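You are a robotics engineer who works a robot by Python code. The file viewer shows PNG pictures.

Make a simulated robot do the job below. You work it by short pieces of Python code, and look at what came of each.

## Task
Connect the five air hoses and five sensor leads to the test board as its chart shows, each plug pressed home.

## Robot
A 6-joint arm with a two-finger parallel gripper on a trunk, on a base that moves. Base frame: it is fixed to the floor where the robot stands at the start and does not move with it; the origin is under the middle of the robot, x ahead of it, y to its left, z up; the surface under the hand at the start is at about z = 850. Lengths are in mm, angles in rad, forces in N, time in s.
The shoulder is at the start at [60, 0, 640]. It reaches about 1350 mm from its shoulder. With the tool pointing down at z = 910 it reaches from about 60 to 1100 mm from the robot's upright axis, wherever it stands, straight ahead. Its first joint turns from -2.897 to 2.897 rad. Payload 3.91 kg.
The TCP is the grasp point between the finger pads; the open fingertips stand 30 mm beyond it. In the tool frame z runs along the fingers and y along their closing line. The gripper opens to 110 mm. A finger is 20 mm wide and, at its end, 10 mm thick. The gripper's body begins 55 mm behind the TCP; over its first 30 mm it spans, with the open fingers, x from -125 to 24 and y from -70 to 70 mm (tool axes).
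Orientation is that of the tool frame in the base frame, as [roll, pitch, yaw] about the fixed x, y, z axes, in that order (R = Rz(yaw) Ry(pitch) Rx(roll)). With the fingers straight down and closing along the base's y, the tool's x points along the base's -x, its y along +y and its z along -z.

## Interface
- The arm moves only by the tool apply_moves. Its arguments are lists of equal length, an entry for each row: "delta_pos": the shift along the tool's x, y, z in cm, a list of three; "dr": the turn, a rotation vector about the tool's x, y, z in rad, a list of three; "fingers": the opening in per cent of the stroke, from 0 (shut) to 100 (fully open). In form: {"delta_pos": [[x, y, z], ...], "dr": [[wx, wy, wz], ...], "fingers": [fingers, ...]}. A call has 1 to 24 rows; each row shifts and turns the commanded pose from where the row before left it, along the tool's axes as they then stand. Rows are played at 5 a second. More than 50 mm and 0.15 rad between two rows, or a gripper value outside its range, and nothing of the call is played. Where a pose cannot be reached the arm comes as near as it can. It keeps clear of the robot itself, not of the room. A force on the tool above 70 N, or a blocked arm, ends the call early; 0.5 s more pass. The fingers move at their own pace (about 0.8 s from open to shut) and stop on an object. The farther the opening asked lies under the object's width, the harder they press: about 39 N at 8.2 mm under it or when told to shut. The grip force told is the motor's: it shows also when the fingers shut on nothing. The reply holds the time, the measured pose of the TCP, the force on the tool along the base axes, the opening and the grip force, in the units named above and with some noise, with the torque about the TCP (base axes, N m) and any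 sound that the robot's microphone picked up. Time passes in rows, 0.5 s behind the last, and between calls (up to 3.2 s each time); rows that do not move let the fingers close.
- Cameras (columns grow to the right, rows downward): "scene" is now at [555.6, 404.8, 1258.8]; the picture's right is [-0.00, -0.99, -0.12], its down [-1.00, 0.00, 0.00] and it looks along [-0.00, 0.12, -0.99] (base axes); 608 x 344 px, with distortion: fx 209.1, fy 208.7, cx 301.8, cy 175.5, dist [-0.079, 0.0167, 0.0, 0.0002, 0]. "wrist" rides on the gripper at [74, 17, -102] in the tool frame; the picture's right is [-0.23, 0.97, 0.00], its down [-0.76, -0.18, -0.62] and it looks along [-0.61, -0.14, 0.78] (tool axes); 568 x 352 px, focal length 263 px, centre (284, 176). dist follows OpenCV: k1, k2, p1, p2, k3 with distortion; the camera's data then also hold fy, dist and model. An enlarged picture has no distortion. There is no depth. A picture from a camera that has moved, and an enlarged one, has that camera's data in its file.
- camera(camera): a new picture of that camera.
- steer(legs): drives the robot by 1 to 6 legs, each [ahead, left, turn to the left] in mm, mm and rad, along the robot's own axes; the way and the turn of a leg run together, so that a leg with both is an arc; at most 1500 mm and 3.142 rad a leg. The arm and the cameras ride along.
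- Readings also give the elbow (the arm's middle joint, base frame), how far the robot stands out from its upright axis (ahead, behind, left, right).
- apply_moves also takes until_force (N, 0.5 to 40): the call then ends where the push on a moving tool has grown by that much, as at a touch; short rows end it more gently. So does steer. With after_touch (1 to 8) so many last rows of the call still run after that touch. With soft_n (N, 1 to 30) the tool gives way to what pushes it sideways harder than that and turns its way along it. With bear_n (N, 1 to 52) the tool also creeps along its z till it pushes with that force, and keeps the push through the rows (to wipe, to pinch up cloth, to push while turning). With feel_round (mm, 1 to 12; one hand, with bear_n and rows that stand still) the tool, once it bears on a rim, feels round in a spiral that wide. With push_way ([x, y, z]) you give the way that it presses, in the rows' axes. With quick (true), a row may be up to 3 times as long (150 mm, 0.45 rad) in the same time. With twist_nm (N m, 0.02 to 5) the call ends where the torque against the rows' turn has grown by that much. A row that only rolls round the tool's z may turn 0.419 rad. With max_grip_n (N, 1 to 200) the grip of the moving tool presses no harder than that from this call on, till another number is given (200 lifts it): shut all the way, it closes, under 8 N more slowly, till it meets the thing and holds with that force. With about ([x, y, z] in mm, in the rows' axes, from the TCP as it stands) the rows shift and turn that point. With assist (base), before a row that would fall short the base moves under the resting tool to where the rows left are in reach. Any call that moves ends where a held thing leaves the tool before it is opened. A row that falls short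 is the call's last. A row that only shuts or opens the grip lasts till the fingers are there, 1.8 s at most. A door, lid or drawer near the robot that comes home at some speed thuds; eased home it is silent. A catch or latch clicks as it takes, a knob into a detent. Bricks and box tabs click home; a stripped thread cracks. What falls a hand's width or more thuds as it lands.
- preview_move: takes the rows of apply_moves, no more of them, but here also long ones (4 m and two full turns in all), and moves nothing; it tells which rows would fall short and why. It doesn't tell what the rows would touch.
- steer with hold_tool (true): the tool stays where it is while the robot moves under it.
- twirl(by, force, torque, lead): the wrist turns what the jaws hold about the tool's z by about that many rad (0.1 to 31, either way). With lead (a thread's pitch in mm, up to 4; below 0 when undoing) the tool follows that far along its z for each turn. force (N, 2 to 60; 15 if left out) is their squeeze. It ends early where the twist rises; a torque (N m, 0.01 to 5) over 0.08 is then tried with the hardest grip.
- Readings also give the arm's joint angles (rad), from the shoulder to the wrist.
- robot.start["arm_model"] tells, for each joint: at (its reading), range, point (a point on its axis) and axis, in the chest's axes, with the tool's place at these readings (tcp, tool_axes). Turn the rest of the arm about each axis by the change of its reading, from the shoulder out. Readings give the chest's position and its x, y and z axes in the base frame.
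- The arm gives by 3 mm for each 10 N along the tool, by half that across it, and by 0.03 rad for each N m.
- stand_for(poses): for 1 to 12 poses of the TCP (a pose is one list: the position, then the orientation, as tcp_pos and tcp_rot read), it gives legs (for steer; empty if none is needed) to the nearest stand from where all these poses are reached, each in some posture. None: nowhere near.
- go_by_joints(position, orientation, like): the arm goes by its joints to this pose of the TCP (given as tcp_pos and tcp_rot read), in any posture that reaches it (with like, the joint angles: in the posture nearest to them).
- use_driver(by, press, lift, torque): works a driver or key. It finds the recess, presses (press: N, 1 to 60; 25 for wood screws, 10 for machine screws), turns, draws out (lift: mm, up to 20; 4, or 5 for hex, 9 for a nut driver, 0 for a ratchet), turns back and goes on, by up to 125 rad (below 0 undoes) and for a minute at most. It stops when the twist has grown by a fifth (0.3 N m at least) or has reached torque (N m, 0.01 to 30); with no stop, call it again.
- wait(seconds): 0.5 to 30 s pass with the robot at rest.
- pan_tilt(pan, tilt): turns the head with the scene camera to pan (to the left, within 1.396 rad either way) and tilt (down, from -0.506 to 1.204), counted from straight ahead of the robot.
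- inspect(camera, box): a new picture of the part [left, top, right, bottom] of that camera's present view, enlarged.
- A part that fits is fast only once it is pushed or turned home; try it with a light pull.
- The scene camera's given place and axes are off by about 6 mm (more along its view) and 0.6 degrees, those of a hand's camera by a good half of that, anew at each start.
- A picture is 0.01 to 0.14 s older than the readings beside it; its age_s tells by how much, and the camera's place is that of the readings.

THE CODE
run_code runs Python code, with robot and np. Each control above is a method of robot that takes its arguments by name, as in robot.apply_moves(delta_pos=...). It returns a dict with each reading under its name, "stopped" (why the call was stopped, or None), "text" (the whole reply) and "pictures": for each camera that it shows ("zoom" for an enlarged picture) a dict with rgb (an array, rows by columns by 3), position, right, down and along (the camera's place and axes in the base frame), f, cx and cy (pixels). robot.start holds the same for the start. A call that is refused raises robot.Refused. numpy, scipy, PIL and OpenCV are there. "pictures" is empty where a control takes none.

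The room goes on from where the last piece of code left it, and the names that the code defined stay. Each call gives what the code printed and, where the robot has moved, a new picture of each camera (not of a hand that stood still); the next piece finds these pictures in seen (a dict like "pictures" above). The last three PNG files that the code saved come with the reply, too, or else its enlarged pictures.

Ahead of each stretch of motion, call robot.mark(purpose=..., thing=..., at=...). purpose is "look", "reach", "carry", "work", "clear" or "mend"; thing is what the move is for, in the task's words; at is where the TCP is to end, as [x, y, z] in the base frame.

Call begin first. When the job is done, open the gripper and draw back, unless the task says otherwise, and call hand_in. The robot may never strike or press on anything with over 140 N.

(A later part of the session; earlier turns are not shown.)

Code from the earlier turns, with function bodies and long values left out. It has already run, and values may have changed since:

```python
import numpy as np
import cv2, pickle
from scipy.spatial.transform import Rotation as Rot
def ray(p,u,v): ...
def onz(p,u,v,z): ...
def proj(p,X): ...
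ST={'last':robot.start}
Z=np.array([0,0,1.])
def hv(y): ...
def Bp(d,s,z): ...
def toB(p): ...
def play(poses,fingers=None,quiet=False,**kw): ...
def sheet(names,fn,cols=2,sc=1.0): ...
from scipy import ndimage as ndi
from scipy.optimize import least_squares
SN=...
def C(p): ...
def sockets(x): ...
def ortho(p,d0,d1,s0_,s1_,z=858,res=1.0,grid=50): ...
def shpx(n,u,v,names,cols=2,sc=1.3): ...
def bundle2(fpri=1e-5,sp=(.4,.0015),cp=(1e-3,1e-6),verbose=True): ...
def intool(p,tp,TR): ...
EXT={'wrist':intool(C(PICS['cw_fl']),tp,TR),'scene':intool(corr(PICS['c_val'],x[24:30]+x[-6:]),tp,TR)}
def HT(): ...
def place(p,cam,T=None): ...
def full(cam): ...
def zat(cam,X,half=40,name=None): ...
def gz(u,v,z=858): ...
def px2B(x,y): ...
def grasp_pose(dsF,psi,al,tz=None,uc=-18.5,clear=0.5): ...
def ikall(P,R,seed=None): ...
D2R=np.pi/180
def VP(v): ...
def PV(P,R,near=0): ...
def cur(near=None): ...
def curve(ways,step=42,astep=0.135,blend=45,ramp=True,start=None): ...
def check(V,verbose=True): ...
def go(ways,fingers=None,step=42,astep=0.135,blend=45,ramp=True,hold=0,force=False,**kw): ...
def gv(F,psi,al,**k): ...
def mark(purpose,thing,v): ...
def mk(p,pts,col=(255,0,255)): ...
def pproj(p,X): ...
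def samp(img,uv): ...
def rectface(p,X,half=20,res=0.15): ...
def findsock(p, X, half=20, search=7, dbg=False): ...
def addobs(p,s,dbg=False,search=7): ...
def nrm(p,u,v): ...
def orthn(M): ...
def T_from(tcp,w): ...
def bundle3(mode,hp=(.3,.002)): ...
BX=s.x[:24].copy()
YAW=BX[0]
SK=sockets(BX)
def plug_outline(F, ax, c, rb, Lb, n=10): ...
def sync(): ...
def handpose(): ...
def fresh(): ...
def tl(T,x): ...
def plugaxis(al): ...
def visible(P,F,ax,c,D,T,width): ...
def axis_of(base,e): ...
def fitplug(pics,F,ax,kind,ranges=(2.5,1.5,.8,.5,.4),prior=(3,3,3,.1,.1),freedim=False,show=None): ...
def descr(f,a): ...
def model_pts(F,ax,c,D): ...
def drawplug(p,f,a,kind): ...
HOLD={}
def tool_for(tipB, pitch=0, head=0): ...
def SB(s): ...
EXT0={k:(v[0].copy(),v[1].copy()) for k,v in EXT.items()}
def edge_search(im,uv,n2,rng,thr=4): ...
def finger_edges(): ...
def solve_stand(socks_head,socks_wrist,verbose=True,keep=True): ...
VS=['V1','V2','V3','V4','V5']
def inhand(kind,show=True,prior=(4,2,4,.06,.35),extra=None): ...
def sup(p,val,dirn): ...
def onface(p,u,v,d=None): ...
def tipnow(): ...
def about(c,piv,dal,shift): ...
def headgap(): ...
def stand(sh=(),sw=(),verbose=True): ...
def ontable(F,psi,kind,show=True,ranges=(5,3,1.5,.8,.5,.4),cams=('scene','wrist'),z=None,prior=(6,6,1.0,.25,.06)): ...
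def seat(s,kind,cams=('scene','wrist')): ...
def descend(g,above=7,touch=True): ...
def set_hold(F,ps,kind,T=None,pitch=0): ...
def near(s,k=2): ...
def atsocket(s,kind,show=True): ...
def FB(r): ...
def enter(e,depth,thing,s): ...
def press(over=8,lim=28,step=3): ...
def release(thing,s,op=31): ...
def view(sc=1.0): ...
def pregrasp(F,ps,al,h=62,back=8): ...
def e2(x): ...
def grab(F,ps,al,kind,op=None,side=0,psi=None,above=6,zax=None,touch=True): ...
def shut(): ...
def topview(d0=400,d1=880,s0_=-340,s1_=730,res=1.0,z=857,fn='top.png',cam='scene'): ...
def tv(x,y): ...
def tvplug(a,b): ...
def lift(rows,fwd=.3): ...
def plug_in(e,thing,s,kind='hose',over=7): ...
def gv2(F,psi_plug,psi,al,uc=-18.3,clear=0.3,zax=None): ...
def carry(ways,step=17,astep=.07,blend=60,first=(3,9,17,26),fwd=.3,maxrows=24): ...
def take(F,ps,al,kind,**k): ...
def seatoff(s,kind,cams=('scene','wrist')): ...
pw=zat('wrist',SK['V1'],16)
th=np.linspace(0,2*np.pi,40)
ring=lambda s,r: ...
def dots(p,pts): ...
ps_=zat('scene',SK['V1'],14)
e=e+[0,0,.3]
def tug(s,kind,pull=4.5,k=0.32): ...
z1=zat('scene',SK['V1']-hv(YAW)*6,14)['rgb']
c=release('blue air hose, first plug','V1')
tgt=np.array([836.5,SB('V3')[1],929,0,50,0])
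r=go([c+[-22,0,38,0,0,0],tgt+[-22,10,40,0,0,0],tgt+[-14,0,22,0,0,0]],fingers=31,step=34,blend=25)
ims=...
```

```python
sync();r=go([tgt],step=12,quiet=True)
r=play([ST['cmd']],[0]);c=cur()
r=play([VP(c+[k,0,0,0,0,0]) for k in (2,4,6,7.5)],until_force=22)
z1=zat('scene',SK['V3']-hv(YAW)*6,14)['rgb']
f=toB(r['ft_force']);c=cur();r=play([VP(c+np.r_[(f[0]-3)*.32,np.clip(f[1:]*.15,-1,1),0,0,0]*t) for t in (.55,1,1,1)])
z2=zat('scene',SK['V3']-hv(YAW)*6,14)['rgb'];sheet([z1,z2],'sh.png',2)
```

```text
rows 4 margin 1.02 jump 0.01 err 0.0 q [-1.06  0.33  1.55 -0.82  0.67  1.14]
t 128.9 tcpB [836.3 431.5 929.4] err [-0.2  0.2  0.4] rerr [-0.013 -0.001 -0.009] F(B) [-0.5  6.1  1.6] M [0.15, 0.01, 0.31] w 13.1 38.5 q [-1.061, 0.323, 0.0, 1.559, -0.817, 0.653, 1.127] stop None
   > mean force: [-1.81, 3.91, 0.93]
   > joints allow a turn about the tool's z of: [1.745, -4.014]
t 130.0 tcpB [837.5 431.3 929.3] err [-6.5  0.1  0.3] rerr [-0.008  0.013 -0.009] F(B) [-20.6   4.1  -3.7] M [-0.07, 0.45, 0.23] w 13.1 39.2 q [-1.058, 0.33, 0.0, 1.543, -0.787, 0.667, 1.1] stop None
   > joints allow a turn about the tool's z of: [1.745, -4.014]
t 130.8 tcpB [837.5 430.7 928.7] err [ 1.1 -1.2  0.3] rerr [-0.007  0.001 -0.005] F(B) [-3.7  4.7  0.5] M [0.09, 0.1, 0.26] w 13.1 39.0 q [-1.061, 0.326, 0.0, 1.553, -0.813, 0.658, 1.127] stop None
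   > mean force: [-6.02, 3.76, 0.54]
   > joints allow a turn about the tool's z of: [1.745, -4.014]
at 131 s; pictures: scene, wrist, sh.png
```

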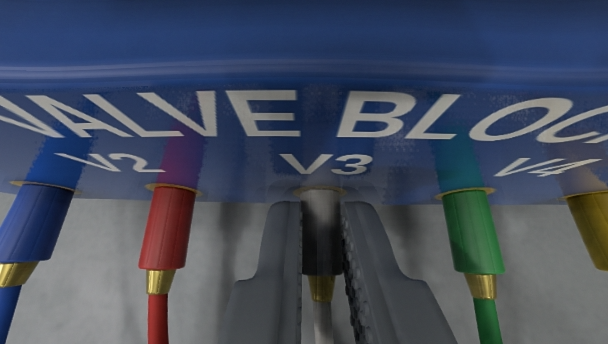

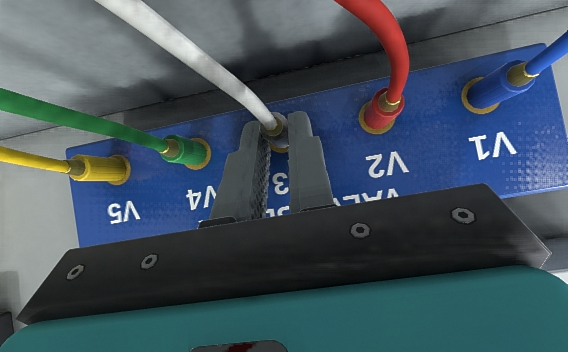

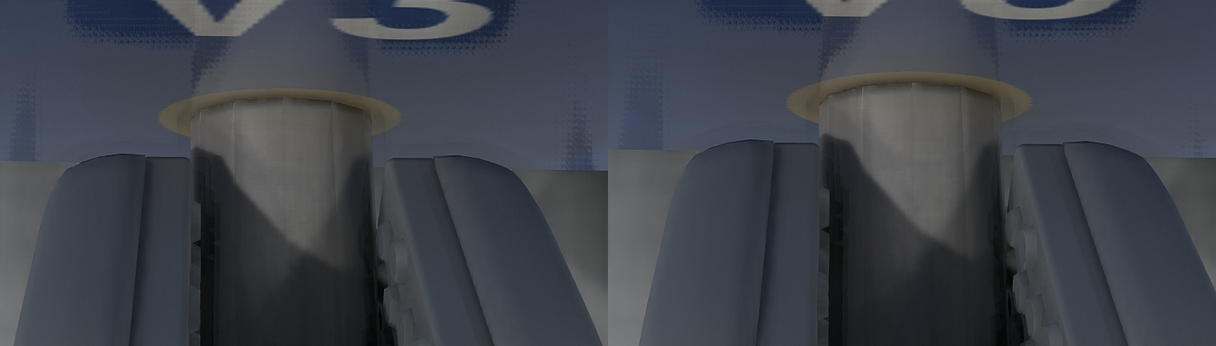

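```python
c=release('white air hose, first plug','V3')
mark('reach','white air hose, second plug',[740,505,880])
r=go([c+[-32,0,40,0,0,0],[650,440,1075,25,38,0]],fingers=31)
stand(verbose=False);_=topview(400,880,0,730,res=.55)
```

```text
rows 8 margin 0.97 jump 0.16 err 0.0 q [-1.14  0.06  1.58 -0.22  0.87  0.36]
t 134.1 tcpB [ 651.2  438.9 1078.3] err [ 1.2 -1.1  3.3] rerr [ 0.006 -0.003 -0.005] F(B) [ 0.3 -0.1 -1. ] M [-0.02, 0.0, -0.01] w 34.4 0.2 q [-1.14, 0.059, 0.0, 1.574, -0.225, 0.873, 0.358] stop None
   > joints allow a turn about the tool's z of: [2.618, -3.316]
at 134 s; pictures: scene, wrist, top.png
```

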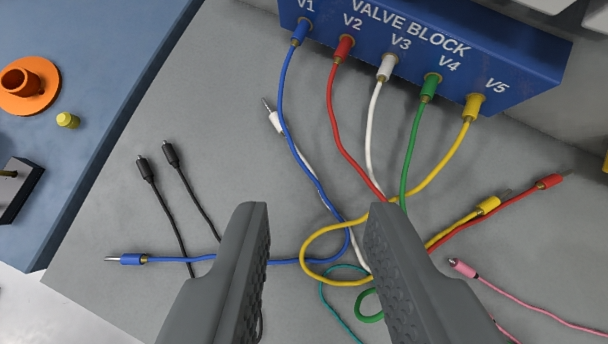

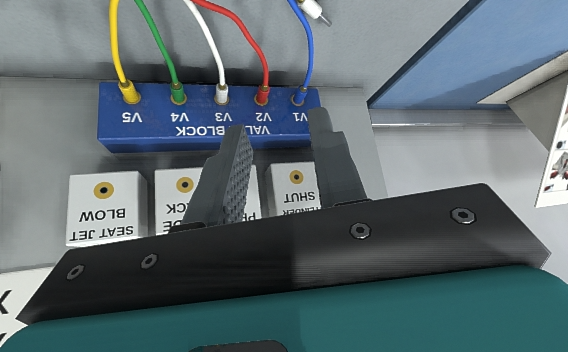

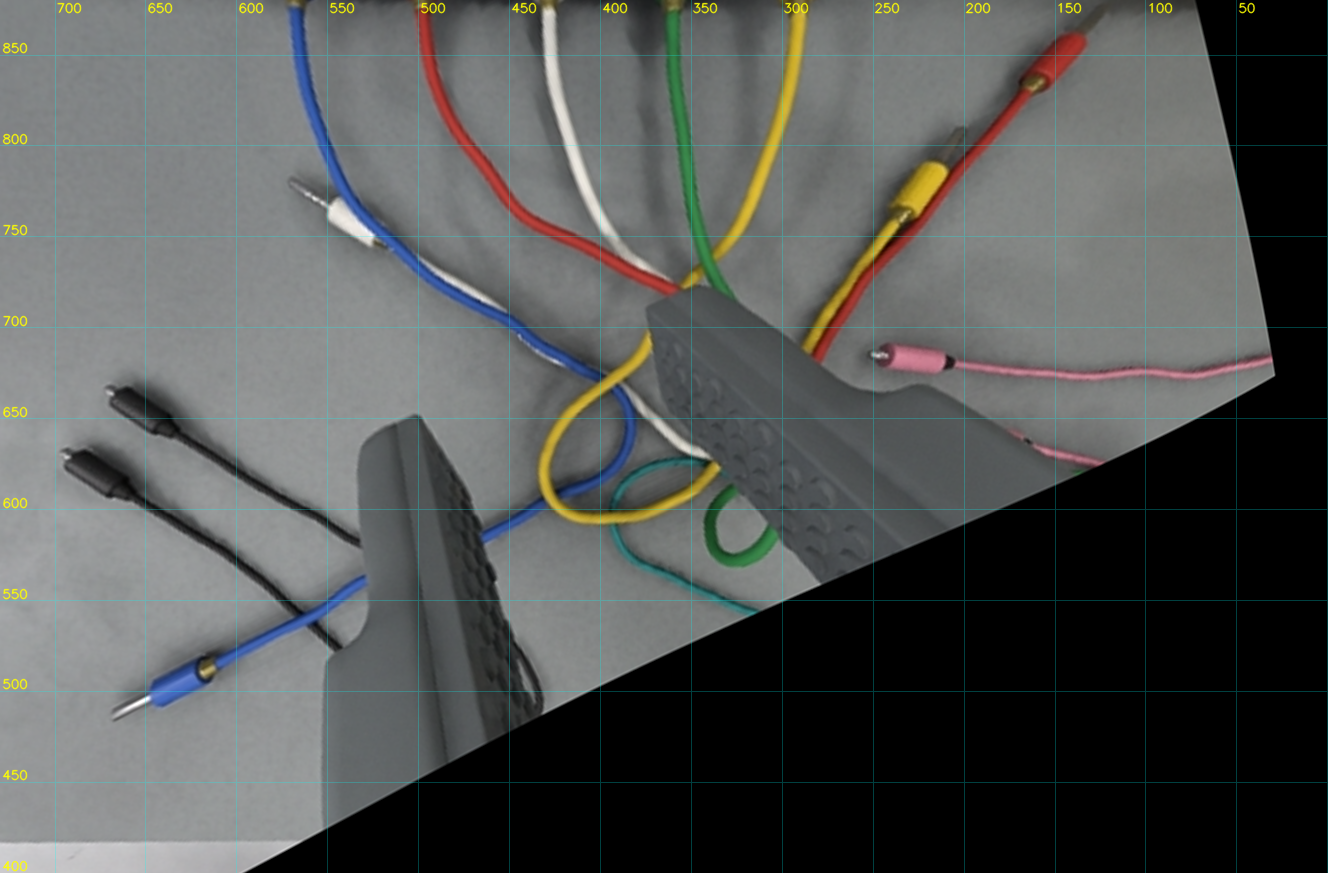

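```python
F,ps=tvplug((330,207),(378,236));print(F,ps)
sync();g,pre=pregrasp(F,ps,32,h=62,back=6);pre[:2]+=30*e2(ps+90);print(g,pre)
r=go([pre],fingers=23,step=34)
stand(verbose=False);F,ps,gd=ontable(F,ps,'hose',show=False);sheet(ST['ims'],'sh.png',2)
```

```text
[766.15 548.5 ] 58.86102756302123
[751.40560927 524.0954912  880.12589397  58.86102756  32.           0.        ] [722.62544917 534.47346715 942.12589397  58.86102756  32.           0.        ]
rows 7 margin 1.0 jump 0.16 err 0.0 q [-1.08  0.31  1.48  0.26  0.84 -0.5 ]
t 136.0 tcpB [720.8 534.7 938.3] err [-1.8  0.3 -3.8] rerr [-0.001 -0.    -0.   ] F(B) [-0.1 -0.5 -0.5] M [0.01, 0.01, 0.03] w 25.0 0.1 q [-1.084, 0.3, 0.0, 1.494, 0.265, 0.836, -0.504] stop None
   > joints allow a turn about the tool's z of: [3.491, -2.443]
on table: F [764.65 543.16 857.28] head 57.2 pitch -1.5 fit 0.79 views 2
at 136 s; pictures: scene, wrist, sh.png
```

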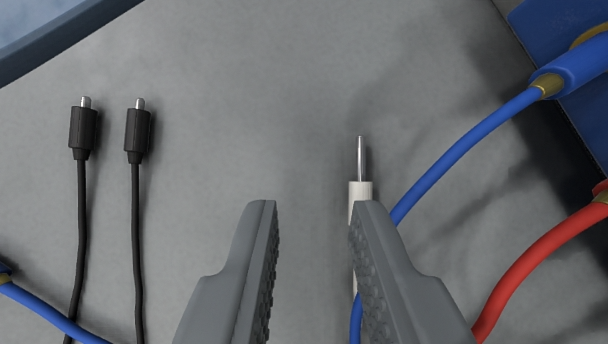

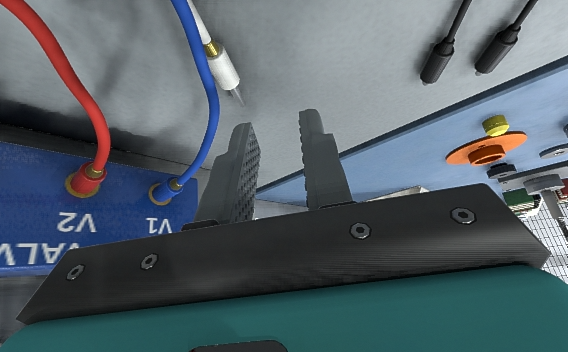

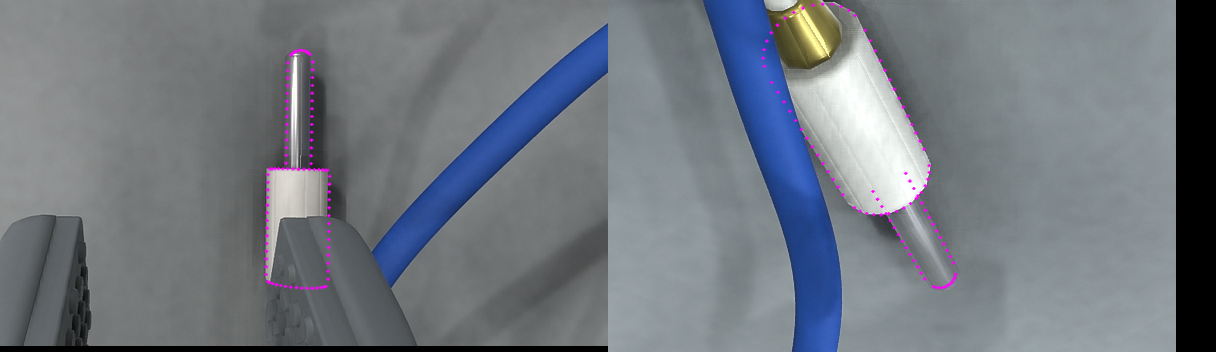

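```python
def cmask(rgb,col):
    h=cv2.cvtColor(rgb,cv2.COLOR_RGB2HSV).astype(int);H,S,V=h[...,0]*2,h[...,1],h[...,2]
    return {'blue':(H>205)&(H<235)&(S>130)&(V>70),'red':((H>350)|(H<10))&(S>150)&(V>70),'green':(H>115)&(H<155)&(S>100)&(V>40),'yellow':(H>42)&(H<60)&(S>170)&(V>100),
     'white':(S<30)&(V>195),'pink':(H>320)&(H<350)&(S>60)&(V>110),'teal':(H>170)&(H<195)&(S>120)&(V>50),'purple':(H>255)&(H<290)&(S>100)&(V>50),'orange':(H>15)&(H<35)&(S>150)&(V>110),'black':(V<55)}[col]
def trace(col,pts,src='wrist',zr=(851,1060)):
    a=full(src);b=full('scene' if src=='wrist' else 'wrist');m=ndi.distance_transform_edt(cmask(b['rgb'],col));out=[]
    for u,v in pts:
        o,d=ray(a,u,v);X=o+d*np.arange(30,500,.5)[:,None];Bx=toB(X);ok=(X[:,2]>zr[0])&(X[:,2]<zr[1])&(Bx[:,0]<868)&((X-b['position'])@b['along']>15);X=X[ok]
        if not len(X): continue
        uv=proj(b,X);val=ndi.map_coordinates(m,[uv[:,1],uv[:,0]],order=1);lab,n=ndi.label(val>.5)
        out.append([toB(X[lab==k].mean(0)).round() for k in range(1,n+1)])
    return out
w=full('wrist');mw=cmask(w['rgb'],'blue');pts=[]
for v in range(2,180,14):
    xs=np.where(mw[v,160:230])[0]+160
    if len(xs): xs=xs[xs>xs.max()-16];pts.append((xs.mean(),v))
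for p_,c in zip(pts,trace('blue',pts)):
    print(np.round(p_),[(x.tolist(),'along %.0f left %.0f'%((x[:2]-F[:2])@e2(ps),(x[:2]-F[:2])@e2(ps+90))) for x in c])
```

```text
[179.   2.] [([720.0, 483.0, 879.0], 'along -75 left 5')]
[186.  16.] [([720.0, 486.0, 884.0], 'along -72 left 7')]
[191.  30.] [([721.0, 489.0, 888.0], 'along -69 left 7')]
[196.  44.] [([721.0, 491.0, 894.0], 'along -67 left 8')]
[200.  58.] [([719.0, 492.0, 904.0], 'along -68 left 11')]
[204.  72.] []
[209.  86.] []
[213. 100.] []
[214. 114.] [([762.0, 527.0, 892.0], 'along -15 left -7')]
[212. 128.] [([770.0, 531.0, 897.0], 'along -7 left -11')]
[207. 142.] [([782.0, 535.0, 900.0], 'along 3 left -19')]
[201. 156.] [([797.0, 540.0, 903.0], 'along 15 left -29')]
[191. 170.] [([816.0, 543.0, 906.0], 'along 28 left -43')]
at 136 s; pictures: none, as the robot has not moved
```

```python
sync();g=gv2(F,ps,ps,32);L=np.r_[e2(ps+90),0,0,0,0]
r=go([g+L*37+[0,0,19.5,0,0,0],g+[0,0,19,0,0,0]],step=16,blend=7)
stand(verbose=False);F,ps,gd=ontable(F,ps,'hose',show=True,ranges=(2.5,1.5,.8,.5,.4))
```

```text
rows 6 margin 1.02 jump 0.03 err 0.0 q [-1.05  0.34  1.52  0.29  0.78 -0.53]
t 137.7 tcpB [747.8 518.2 903.5] err [-1.4 -1.   4.4] rerr [-0.004  0.005  0.002] F(B) [-2.2 -2.2 -0.2] M [-0.04, 0.07, -0.03] w 24.7 0.0 q [-1.052, 0.332, 0.0, 1.515, 0.283, 0.791, -0.527] stop None
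   > joints allow a turn about the tool's z of: [3.491, -2.443]
on table: F [764.2  543.02 857.48] head 59.4 pitch -0.6 fit 0.92 views 2
at 138 s; pictures: scene, wrist, sh.png
```

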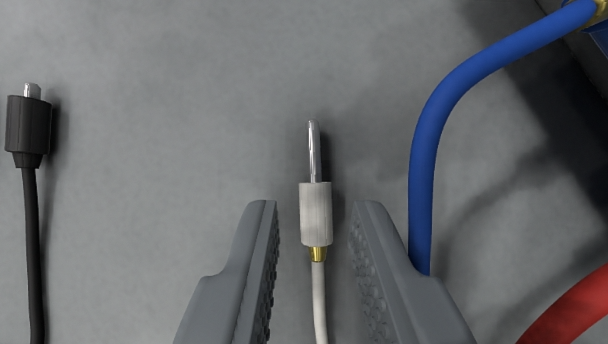

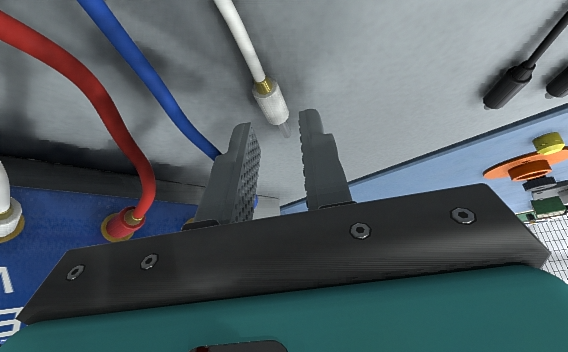

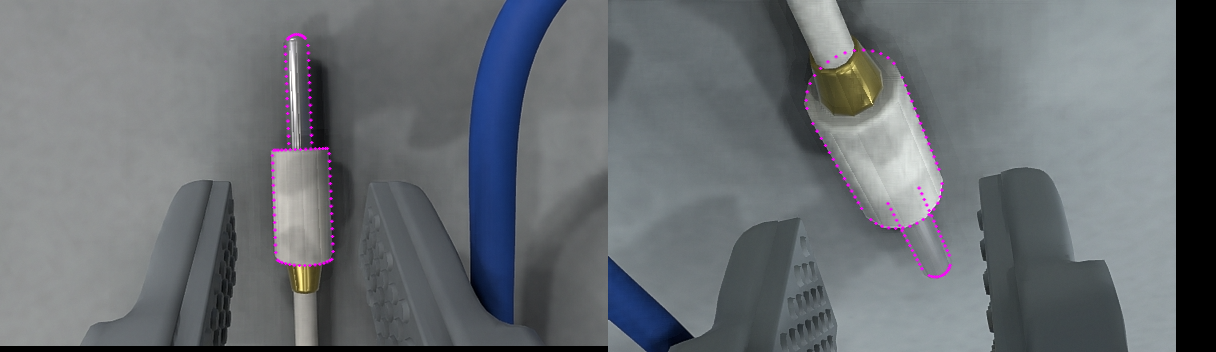

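```python
g,v=grab(F,ps,32,'hose')
if v[2]<g[2]+2.2: _=shut()
else: view()
```

```text
rows 3 margin 1.03 jump 0.04 err 0.0 q [-1.04  0.34  1.53  0.32  0.77 -0.6 ]
t 140.3 tcpB [749.3 518.7 881.2] err [-0.4  0.3  4.6] rerr [ 0.006 -0.001  0.002] F(B) [-0.2 -0.9 -0.1] M [0.03, 0.0, -0.03] w 24.6 0.0 q [-1.047, 0.342, 0.0, 1.541, 0.314, 0.757, -0.593] stop stopped in row 6: the force on the tool changed by as much as was asked; the commanded pose now lies on the row's line, as far along as the tool got
   > joints allow a turn about the tool's z of: [3.491, -2.269]
   > stopped in row 6: the force on the tool changed by as much as was asked; the commanded pose now lies on the row's line, as far along as the tool got
down at [748.8 519.3 880.1  59.2  32.1  -0.1] aim [749.7 518.5 880.1  59.4  32.    0. ]
t 140.8 tcpB [749.1 518.7 881.1] err [-0.2 -0.  -0.1] rerr [0. 0. 0.] F(B) [0.5 0.9 2.2] M [0.03, 0.03, -0.03] w 13.0 38.6 q [-1.047, 0.342, 0.0, 1.543, 0.314, 0.757, -0.593] stop None
   > mean force: [-0.24, -0.11, 1.01]
   > joints allow a turn about the tool's z of: [3.491, -2.269]
held: F [763.05 543.8  857.69] head 59.3 pitch 0.2 fit 0.94 tool [-12.25   0.13  33.9 ] slant 31.9 side 0.1 tip [778.35 569.6  857.8 ]
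at 141 s; pictures: scene, wrist, sh.png
```

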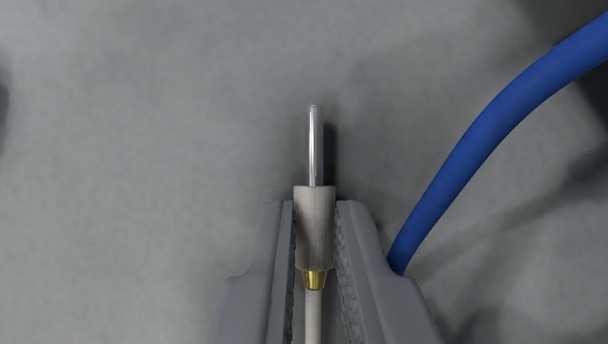

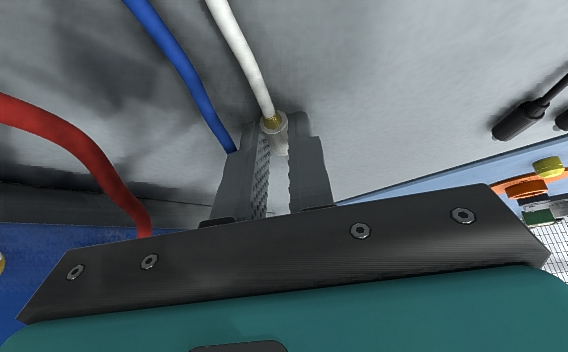

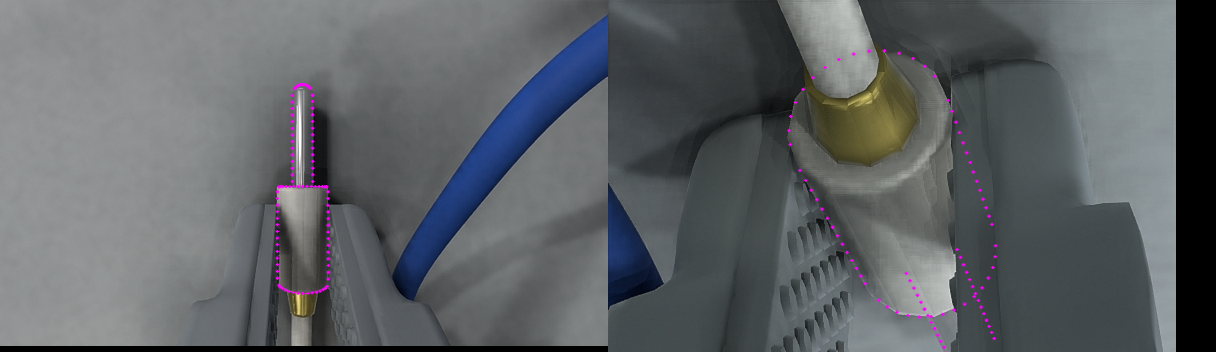

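```python
sync();c=cur();v=tool_for(SB('OPEN')+[-14,0,0]);mark('carry','white air hose, second plug to OPEN',v+[44,0,0,0,0,0])
def slowlift(h=40,fwd=.2,left=0,uf=4):
    c=cur();d=e2(c[3])*fwd+e2(c[3]+90)*left
    return play([VP(c+np.r_[d*k,k,0,0,0]) for k in np.r_[3,np.arange(8,h,5),h]],until_force=uf)
r=slowlift(48,.2,.3)
stand(verbose=False);_=inhand('hose')
```

```text
t 143.5 tcpB [742.4 533.  928. ] err [ 1.2 -1.9  0.1] rerr [-0.     0.001  0.   ] F(B) [ 0.5 -0.3 -1.2] M [0.04, 0.0, -0.02] w 13.0 38.8 q [-1.068, 0.332, 0.0, 1.468, 0.278, 0.833, -0.531] stop None
   > joints allow a turn about the tool's z of: [3.491, -2.443]
held: F [756.35 558.86 907.17] head 59.3 pitch 6.4 fit 0.84 tool [-12.66   0.22  33.13] slant 25.6 side 0.1 tip [771.55 584.51 910.5 ]
at 144 s; pictures: scene, wrist, sh.png
```

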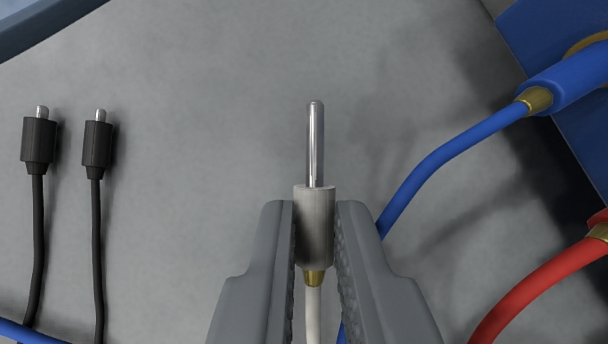

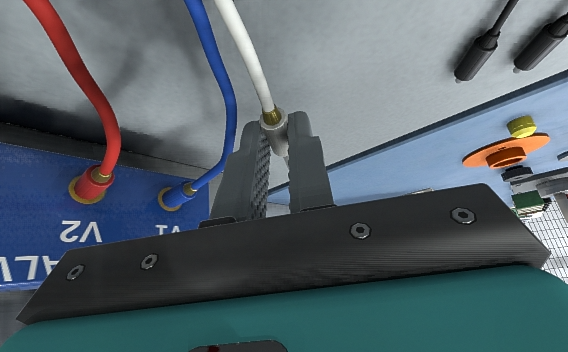

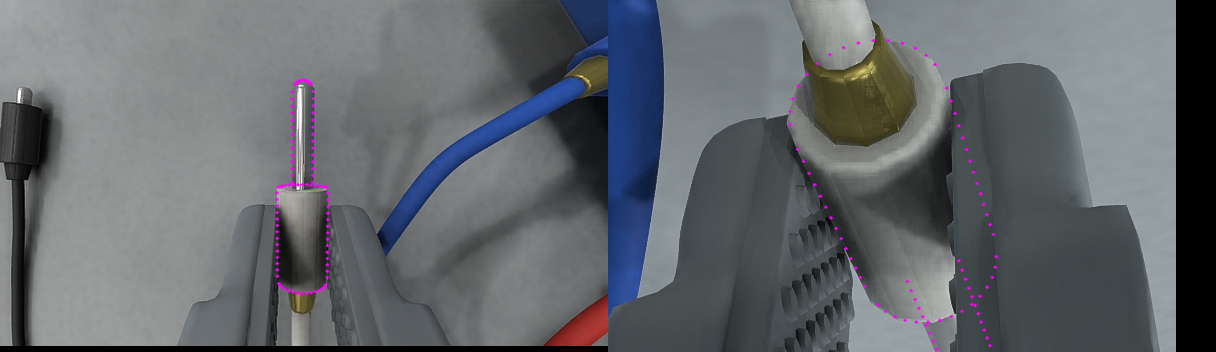

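```python
sync();c=cur()
r=go([[750,556,948,32,32,0],[765,575,1000,10,31,0]],step=9,astep=.085,blend=30)
if not r['stopped']: stand(['OPEN','SHUT'],[],verbose=False);_=inhand('hose')
```

```text
rows 13 margin 0.93 jump 0.13 err 0.0 q [-1.2   0.43  1.19 -0.33  1.08  0.68]
t 146.6 tcpB [765.6 574.1 998.2] err [ 0.6 -0.9 -1.8] rerr [-0.003 -0.004  0.001] F(B) [-0.   0.7  0. ] M [0.0, -0.02, 0.01] w 13.0 38.4 q [-1.196, 0.421, 0.0, 1.204, -0.332, 1.066, 0.684] stop None
   > joints allow a turn about the tool's z of: [2.269, -3.665]
held: F [793.88 578.79 976.87] head 10.3 pitch 6.4 fit 0.93 tool [-12.66   0.22  33.01] slant 24.8 side 0.2 tip [823.21 584.12 980.23]
at 148 s; pictures: scene, wrist, sh.png
```

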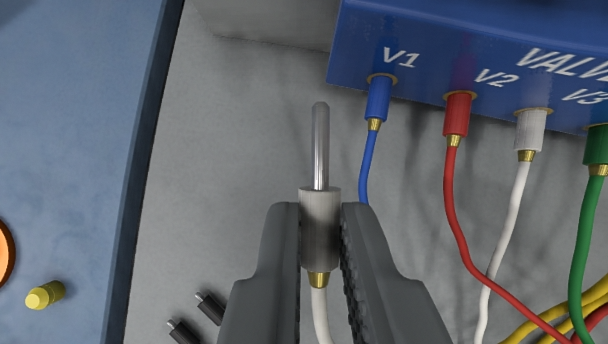

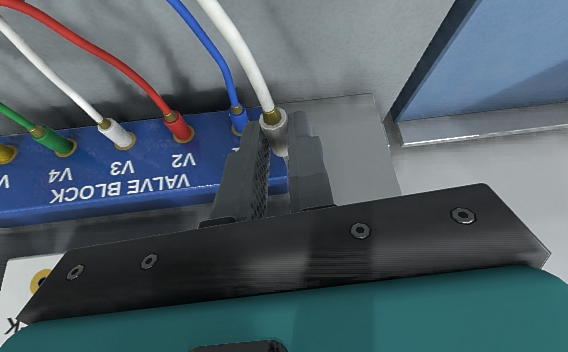

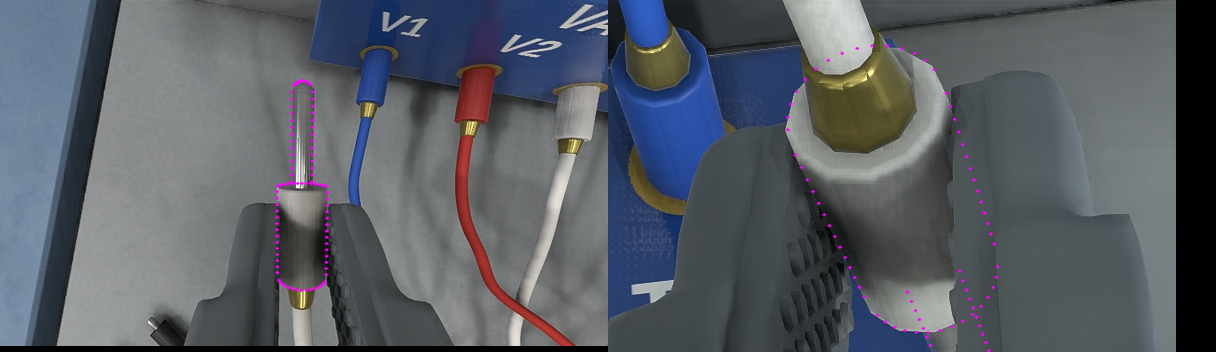

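```python
R0RING=10.17
def ringpts(p,s,guess=None):
    # edge points of a socket's painted ring, as normalised pixels; works with a part of the ring too
    X=SK[s];half=20;res=.15;im,g=rectface(p,X,half,res);nanm=np.isnan(im[...,0]);im=np.nan_to_num(im,nan=0);ims=ndi.gaussian_filter(im,(1.2,1.2,0))
    if s in VS or s in SN[10:15]: v=(ims[...,0]-ims[...,2])/(ims.sum(2)+30)*500
    elif s[0]=='X': v=(ims[...,2]-ims[...,0])/(ims.sum(2)+30)*500
    else: v=np.log(ims.sum(2)+20)*150
    gy,gx=np.gradient(v);bad=ndi.binary_dilation(nanm,iterations=5);gx[bad]=0;gy[bad]=0
    th=np.linspace(0,2*np.pi,72,endpoint=False);dirs=np.c_[np.cos(th),np.sin(th)];G=np.dstack([gx,gy])
    cs=np.stack(np.meshgrid(np.arange(-6,6.01,.3),np.arange(-8,8.01,.3)),-1).reshape(-1,2);pts=cs[:,None]+dirs[None]*R0RING
    rad=-np.nan_to_num((samp(G,(pts+half)/res)*dirs).sum(2));c=cs[(np.clip(rad,0,8)**.7).sum(1).argmax()]
    rs=np.arange(R0RING-.9,R0RING+.9,.04);pts=c+dirs[:,None]*rs[None,:,None];rad=-np.nan_to_num((samp(G,(pts+half)/res)*dirs[:,None]).sum(2));k=rad.argmax(1);mx=rad.max(1)
    ok=(k>1)&(k<len(rs)-2)&(mx>max(3,.3*np.percentile(mx,90)));E=(c+dirs*rs[k][:,None])[ok]
    if ok.sum()<16: return None
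    f=least_squares(lambda x:np.r_[np.linalg.norm(E-x[:2],axis=1)-x[2],(x[2]-R0RING)*.3],np.r_[c,R0RING],loss='cauchy',f_scale=.1);inl=np.abs(f.fun[:-1])<.3
    if inl.sum()<16: return None
    E=E[inl];P=X-E[:,:1]*hv(YAW+np.pi/2)-E[:,1:]*Z
    return (pproj(p,P)-[p['cx'],p['cy']])/p['f'],-f.x[:2],f.x[2]
def solve_stand(socks_head,socks_wrist,verbose=True,keep=True):
    T=fresh();X,E,n2,s0_,pf=finger_edges();obs=[];nn=hv(YAW)
    def head(e): return EXT0['scene'][0]+EXT0['scene'][1]@e[:3],EXT0['scene'][1]@Rot.from_rotvec(e[3:]).as_matrix()
    EXT['scene']=head(np.r_[-s0_,0,0,0,0])
    for cam,ss in (('scene',socks_head),('wrist',socks_wrist)):
        f=full(cam);H,W=f['rgb'].shape[:2]
        for s in ss:
            uv=proj(f,SK[s])[0];d=SK[s]-f['position'];L=np.linalg.norm(d)
            if d@f['along']<.45*L or not(4<uv[0]<W-4 and 2<uv[1]<H-2) or d@nn<.2*L or (cam=='wrist' and uv[1]>262-uv[0]*.15): continue
            o=ringpts(zat(cam,SK[s],20),s)
            if o is not None: obs.append((cam,s,o[0],o[2]))
    def res(x,split=False):
        R=Rot.from_rotvec(x[3:6]).as_matrix()@T[1];p=T[0]+x[:3];ex={'wrist':EXT['wrist'],'scene':head(x[6:12])};out=[]
        for cam,s,xy,_ in obs:
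            o=p+R@ex[cam][0];d=np.c_[xy,np.ones(len(xy))]@(R@ex[cam][1]).T;Q=o+d*((SK[s]-o)@nn/(d@nn))[:,None]
            out.append((np.linalg.norm(Q-SK[s],axis=1)-R0RING)/.45)
        if split: return out
        c=(X-ex['scene'][0])@ex['scene'][1];out.append(((c[:,:2]/c[:,2:]-E)*n2).sum(1)*c[:,2]/.35)
        return np.concatenate(out+[x[:6]/np.repeat([1.5,.002],3),(x[6:]-[0,0,.35,0,0,0])/[2.5,2.5,.5,.004,.004,.003]])
    s=least_squares(res,np.r_[np.zeros(6),-s0_,0,0,0,0],loss='cauchy',f_scale=2,x_scale=np.tile(np.repeat([1,.005],3),2));x=s.x
    sd=np.sqrt(np.diag(np.linalg.inv(s.jac.T@s.jac)))
    EXT['scene']=head(x[6:]);ST['Traw']=T;ST['Tb']=(T[0]+x[:3],Rot.from_rotvec(x[3:6]).as_matrix()@T[1]);ST['nobs']=len(obs)
    if verbose: print('stand: dT',toB(x[:3]).round(2),'sd',sd[:3].round(2),'head',x[6:9].round(2),'edges',len(X),[(c[0]+s_,len(xy),round(float(np.sqrt(np.mean(r_**2))*.45),2)) for (c,s_,xy,_),r_ in zip(obs,res(x,True))])
    return x
def near(s):
    d=sorted(SN,key=lambda t:np.linalg.norm(SK[t]-SK[s])*(1 if (t in SN[:10])==(s in SN[:10]) else 1.3));return d[:7]
sync();v=tool_for(SB('OPEN')+[-13,0,0]);print(v)
r=go([v+[-25,0,-8,0,2,0],v],step=12,astep=.06,blend=25)
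if not r['stopped']: e=atsocket('OPEN','hose')
```

```text
[ 802.58518794  579.6767039  1055.85656233   -0.24561777   24.84869539    0.        ]
rows 8 margin 0.6 jump 0.06 err 0.0 q [-1.17  0.57  0.84 -0.29  1.4   0.75]
t 152.0 tcpB [ 800.8  581.3 1058.6] err [-1.8  1.6  2.7] rerr [ 0.001  0.003 -0.001] F(B) [0.9 0.  0. ] M [0.03, -0.03, 0.02] w 13.0 39.2 q [-1.175, 0.567, 0.0, 0.84, -0.293, 1.412, 0.745] stop None
   > joints allow a turn about the tool's z of: [2.269, -3.665]
stand: dT [1.53 0.96 0.6 ] sd [0.13 0.14 0.18] head [-3.27 -1.63 -0.66] edges 30 [('sOPEN', 72, 0.12), ('sSHUT', 72, 0.08), ('wSHUT', 18, 0.07), ('wOUT', 72, 0.19), ('wV1', 27, 0.17), ('wV2', 54, 0.11), ('wBACK', 72, 0.21), ('wV3', 52, 0.06)]
held: F [ 826.21  579.33 1034.24] head 0.2 pitch -0.1 fit 0.93 tool [-12.64   0.24  32.92] slant 24.7 side 0.3 tip [ 856.21  579.44 1034.19]
to go [14.73  0.35 -2.97] head gap [  13.4 1122.2]
at 157 s; pictures: scene, wrist, sh.png
```

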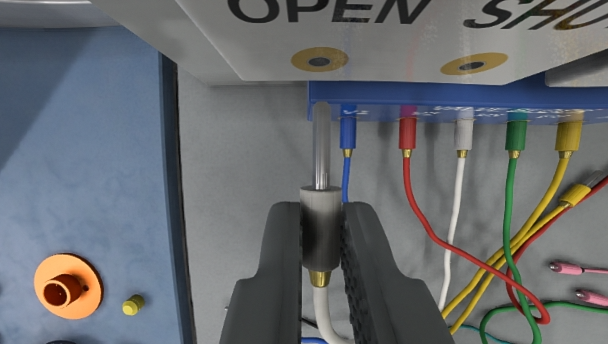

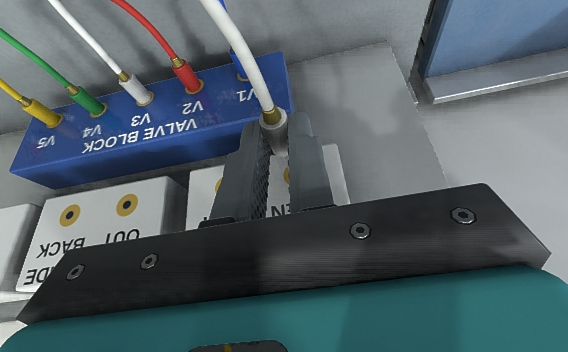

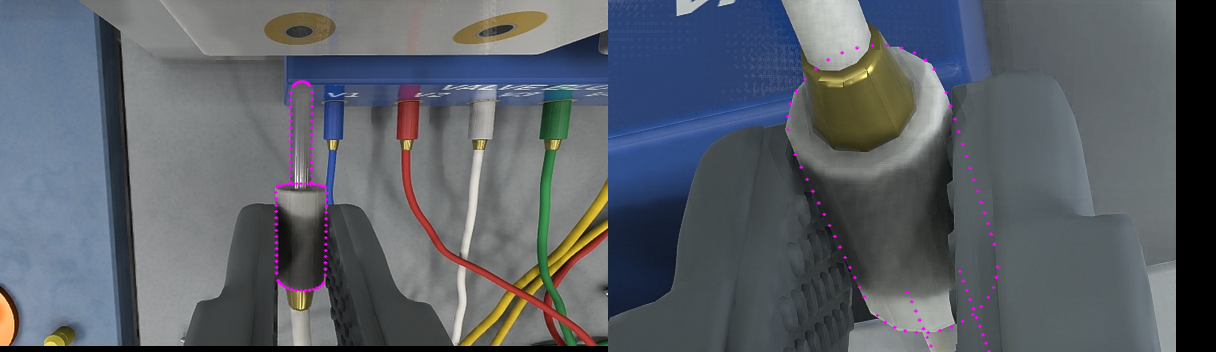

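```python
def tug(s,kind,pull=4.5,k=0.33):
    f=toB(ST['last']['ft_force']);c=cur();b=(max(0,-f[0])+pull)*k
    sh=np.array([-b,np.clip(f[1]*.15,-1,1),np.clip(f[2]*.15,-1,1),0,0,0])
    r=play([VP(c+sh*t) for t in (.55,1,1,1)]);f=toB(r['ft_force'])
    if f[0]<2: r=play([VP(cur()+[-(pull-f[0])*.22,0,0,0,0,0])]*2)
    nb=[t for t in near(s) if t!=s];stand(nb[:3],nb,verbose=False);inhand(kind,show=False);gap=BX[1]-toB(tl(HT(),HOLD['F']))[0];print('pull',toB(r['ft_force']).round(1),'gap to face',round(gap,2),'refs',ST['nobs'])
    ST['seatim']=zat('scene',SK[s]-hv(YAW)*6,16)['rgb'];return gap,toB(r['ft_force'])
res_=plug_in(e,'white air hose, second plug','OPEN')
if res_: sheet([ST['seatim'],zat('wrist',SK['OPEN'],25)['rgb']],'sh.png',2)
else: view()
```

```text
t 159.1 tcpB [ 826.6  579.4 1056.8] err [ 0.9 -0.1  0.8] rerr [-0.     0.001  0.003] F(B) [-3.8  0.1 -1.3] M [-0.04, 0.09, 0.0] w 13.0 38.8 q [-1.157, 0.62, 0.0, 0.756, -0.284, 1.44, 0.719] stop None
   > joints allow a turn about the tool's z of: [2.269, -3.665]
t 161.6 tcpB [ 846.1  580.9 1056.3] err [-6.6  1.4  0.3] rerr [0.004 0.021 0.001] F(B) [-25.   -4.9  -2.6] M [-0.37, 0.56, -0.09] w 13.1 39.3 q [-1.138, 0.684, 0.0, 0.641, -0.265, 1.503, 0.686] stop None
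   > joints allow a turn about the tool's z of: [2.269, -3.665]
   > heard: snap
t 162.5 tcpB [ 845.5  580.2 1055.1] err [ 2.5  1.4 -0.5] rerr [-0.004 -0.005 -0.002] F(B) [3.1 3.8 0.7] M [0.16, -0.08, 0.2] w 13.0 38.8 q [-1.143, 0.656, 0.0, 0.693, -0.278, 1.454, 0.695] stop None
   > mean force: [-0.96, 3.78, 2.42]
   > joints allow a turn about the tool's z of: [2.269, -3.665]
held: F [ 870.67  579.34 1030.54] head -0.3 pitch -7.9 fit 0.58 tool [-11.3   -0.17  32.69] slant 32.5 side -0.4 tip [ 900.39  579.19 1026.42]
pull [3.1 3.8 0.7] gap to face 0.27 refs 6
at 163 s; pictures: scene, wrist, sh.png
```

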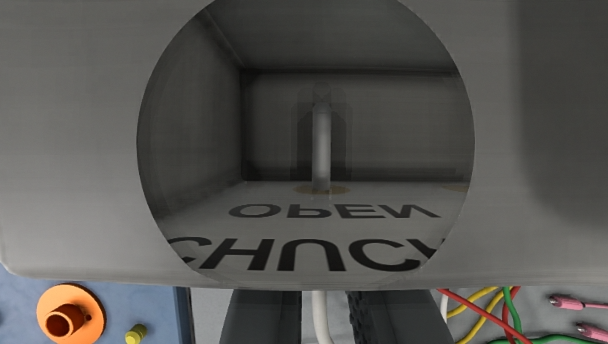

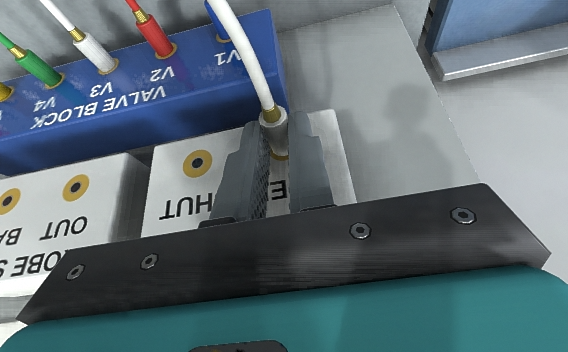

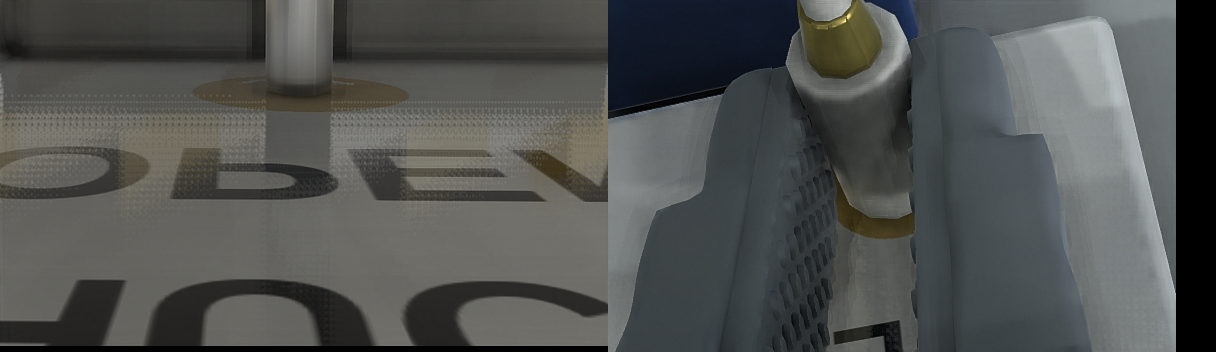

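```python
c=release('white air hose, second plug','OPEN')
mark('reach','blue air hose, second plug',[510,615,877])
r=go([c+[-38,0,36,0,2,0],[640,545,1125,15,36,0]],fingers=31)
stand(['V1','V2','V3','V4'],['SHUT','OUT','V1'],verbose=False);_=topview(400,900,0,730,res=.55)
z1=zat('scene',SK['OPEN']-hv(YAW)*8,20)['rgb'];z2=zat('scene',Bp(780,270,870),110)['rgb'];sheet([z1,z2],'sh.png',2)
```

```text
rows 7 margin 0.55 jump 0.14 err 0.0001 q [-1.28  0.21  1.3  -0.37  1.12  0.67]
t 166.1 tcpB [ 639.2  545.5 1122.3] err [-0.8  0.5 -2.7] rerr [ 0.001  0.001 -0.002] F(B) [ 0.  -0.7 -0.9] M [-0.02, -0.01, 0.02] w 34.1 0.1 q [-1.29, 0.206, 0.0, 1.3, -0.379, 1.121, 0.672] stop None
   > joints allow a turn about the tool's z of: [2.269, -3.665]
at 166 s; pictures: scene, wrist, top.png, sh.png
```

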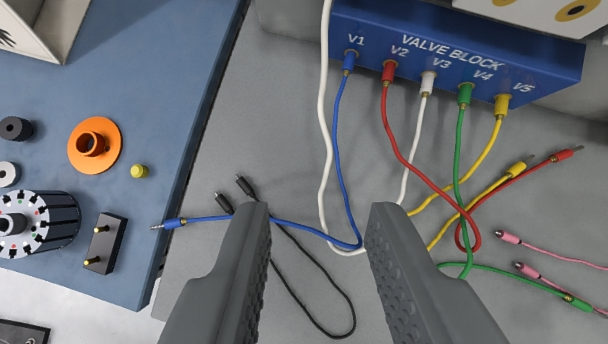

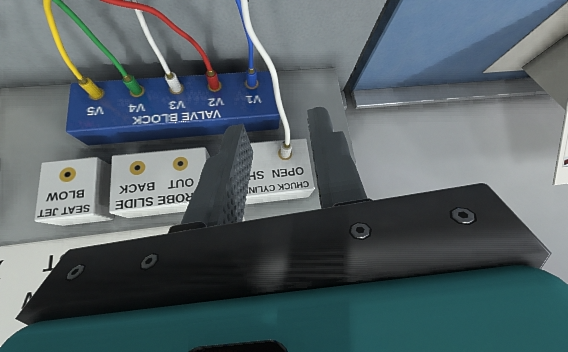

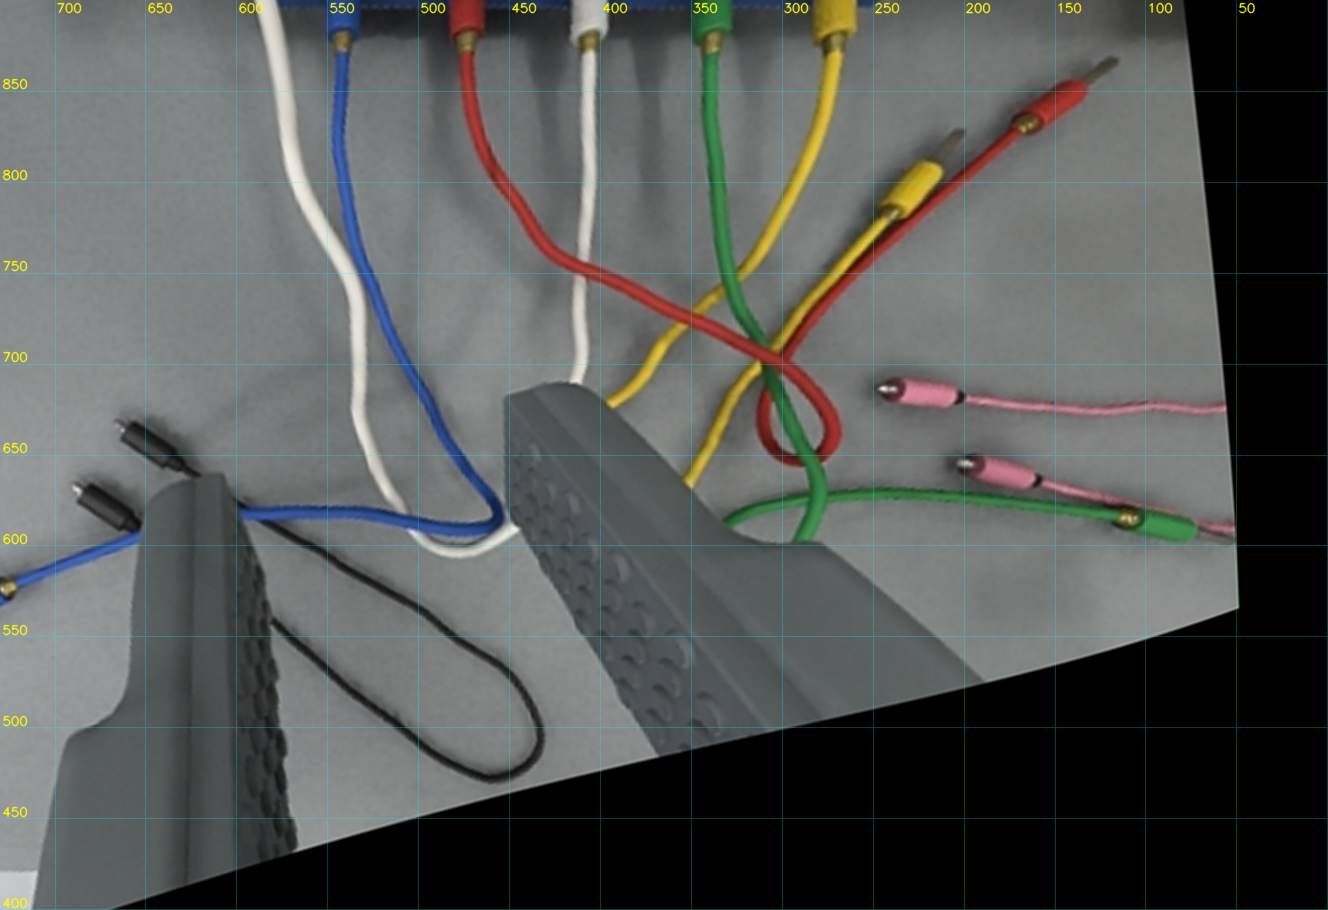

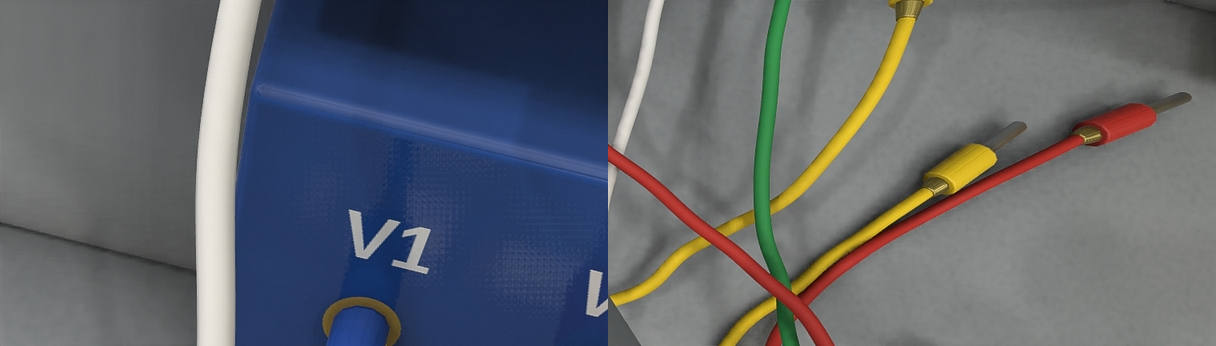

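```python
f=full('scene');X=onz(f,172,223,858);print(toB(X))
p=zat('scene',X,45,'bl');p2=zat('scene',Bp(600,620,860),120)
o,d=ray(f,166,224)
best=[]
for z in (858,870,885,900,915):
    Fq=o+d*(z-o[2])/d[2]
    for pit in (0,.2,-.2):
        a0=hv(YAW+110*D2R)*np.cos(pit)+Z*np.sin(pit)
        ff,aa,dd,gd=fitplug([p],Fq,a0,'hose',ranges=(3,1.5,.8,.5,.4),prior=(10,10,20,.3,.3));best.append((gd,descr(ff,aa),ff,aa))
best.sort(key=lambda t:-t[0])
for b in best[:6]: print(round(b[0],2),b[1])
sheet([drawplug(p,best[0][2],best[0][3],'hose'),p2['rgb']],'sh.png',2,1.3)
```

```text
[569.31098559 741.888016   858.        ]
1.0 F [563.86 750.27 856.78] head 117.3 pitch -5.0
1.0 F [563.82 750.36 856.63] head 117.3 pitch -5.0
1.0 F [563.86 750.28 856.75] head 117.3 pitch -5.1
1.0 F [563.91 750.18 856.88] head 117.3 pitch -5.3
1.0 F [563.91 750.2  856.88] head 117.3 pitch -5.1
1.0 F [563.89 750.21 856.86] head 117.4 pitch -5.1
at 166 s; pictures: sh.png
```

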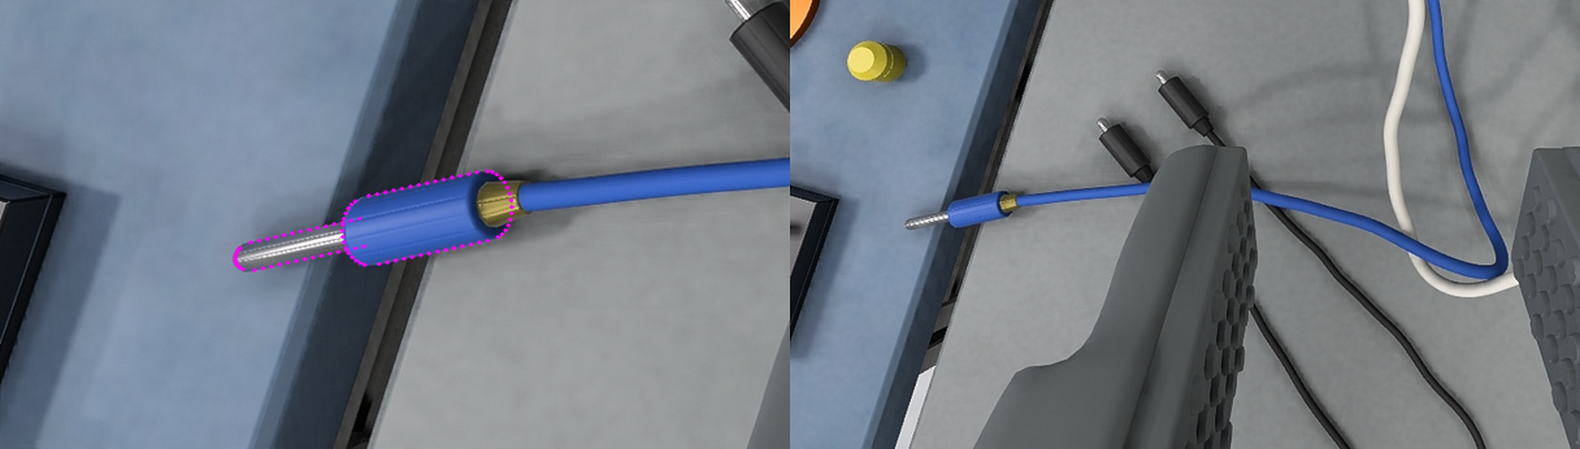

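```python
F=np.array([563.9,750.2,857]);ps=117.3
sync();g,pre=pregrasp(F,ps,45,h=58);mark('reach','blue air hose, second plug',g)
r=go([[600,650,1060,75,42,0],pre],fingers=28)
stand(verbose=False);F,ps,gd=ontable(F,ps,'hose',prior=(6,6,4,.25,.15))
```

```text
rows 15 margin 0.81 jump 0.19 err 0.0001 q [-1.23  0.46  1.31  0.81  1.2  -1.49]
t 170.0 tcpB [584.4 717.6 938.8] err [2.4 2.5 3. ] rerr [ 0.004 -0.006  0.001] F(B) [-0.1  0.3 -0.8] M [0.01, 0.02, 0.02] w 31.0 0.2 q [-1.232, 0.457, 0.0, 1.316, 0.808, 1.192, -1.491] stop None
   > joints allow a turn about the tool's z of: [4.363, -1.396]
on table: F [561.42 750.71 857.67] head 117.5 pitch -3.9 fit 0.99 views 2
at 170 s; pictures: scene, wrist, sh.png
```

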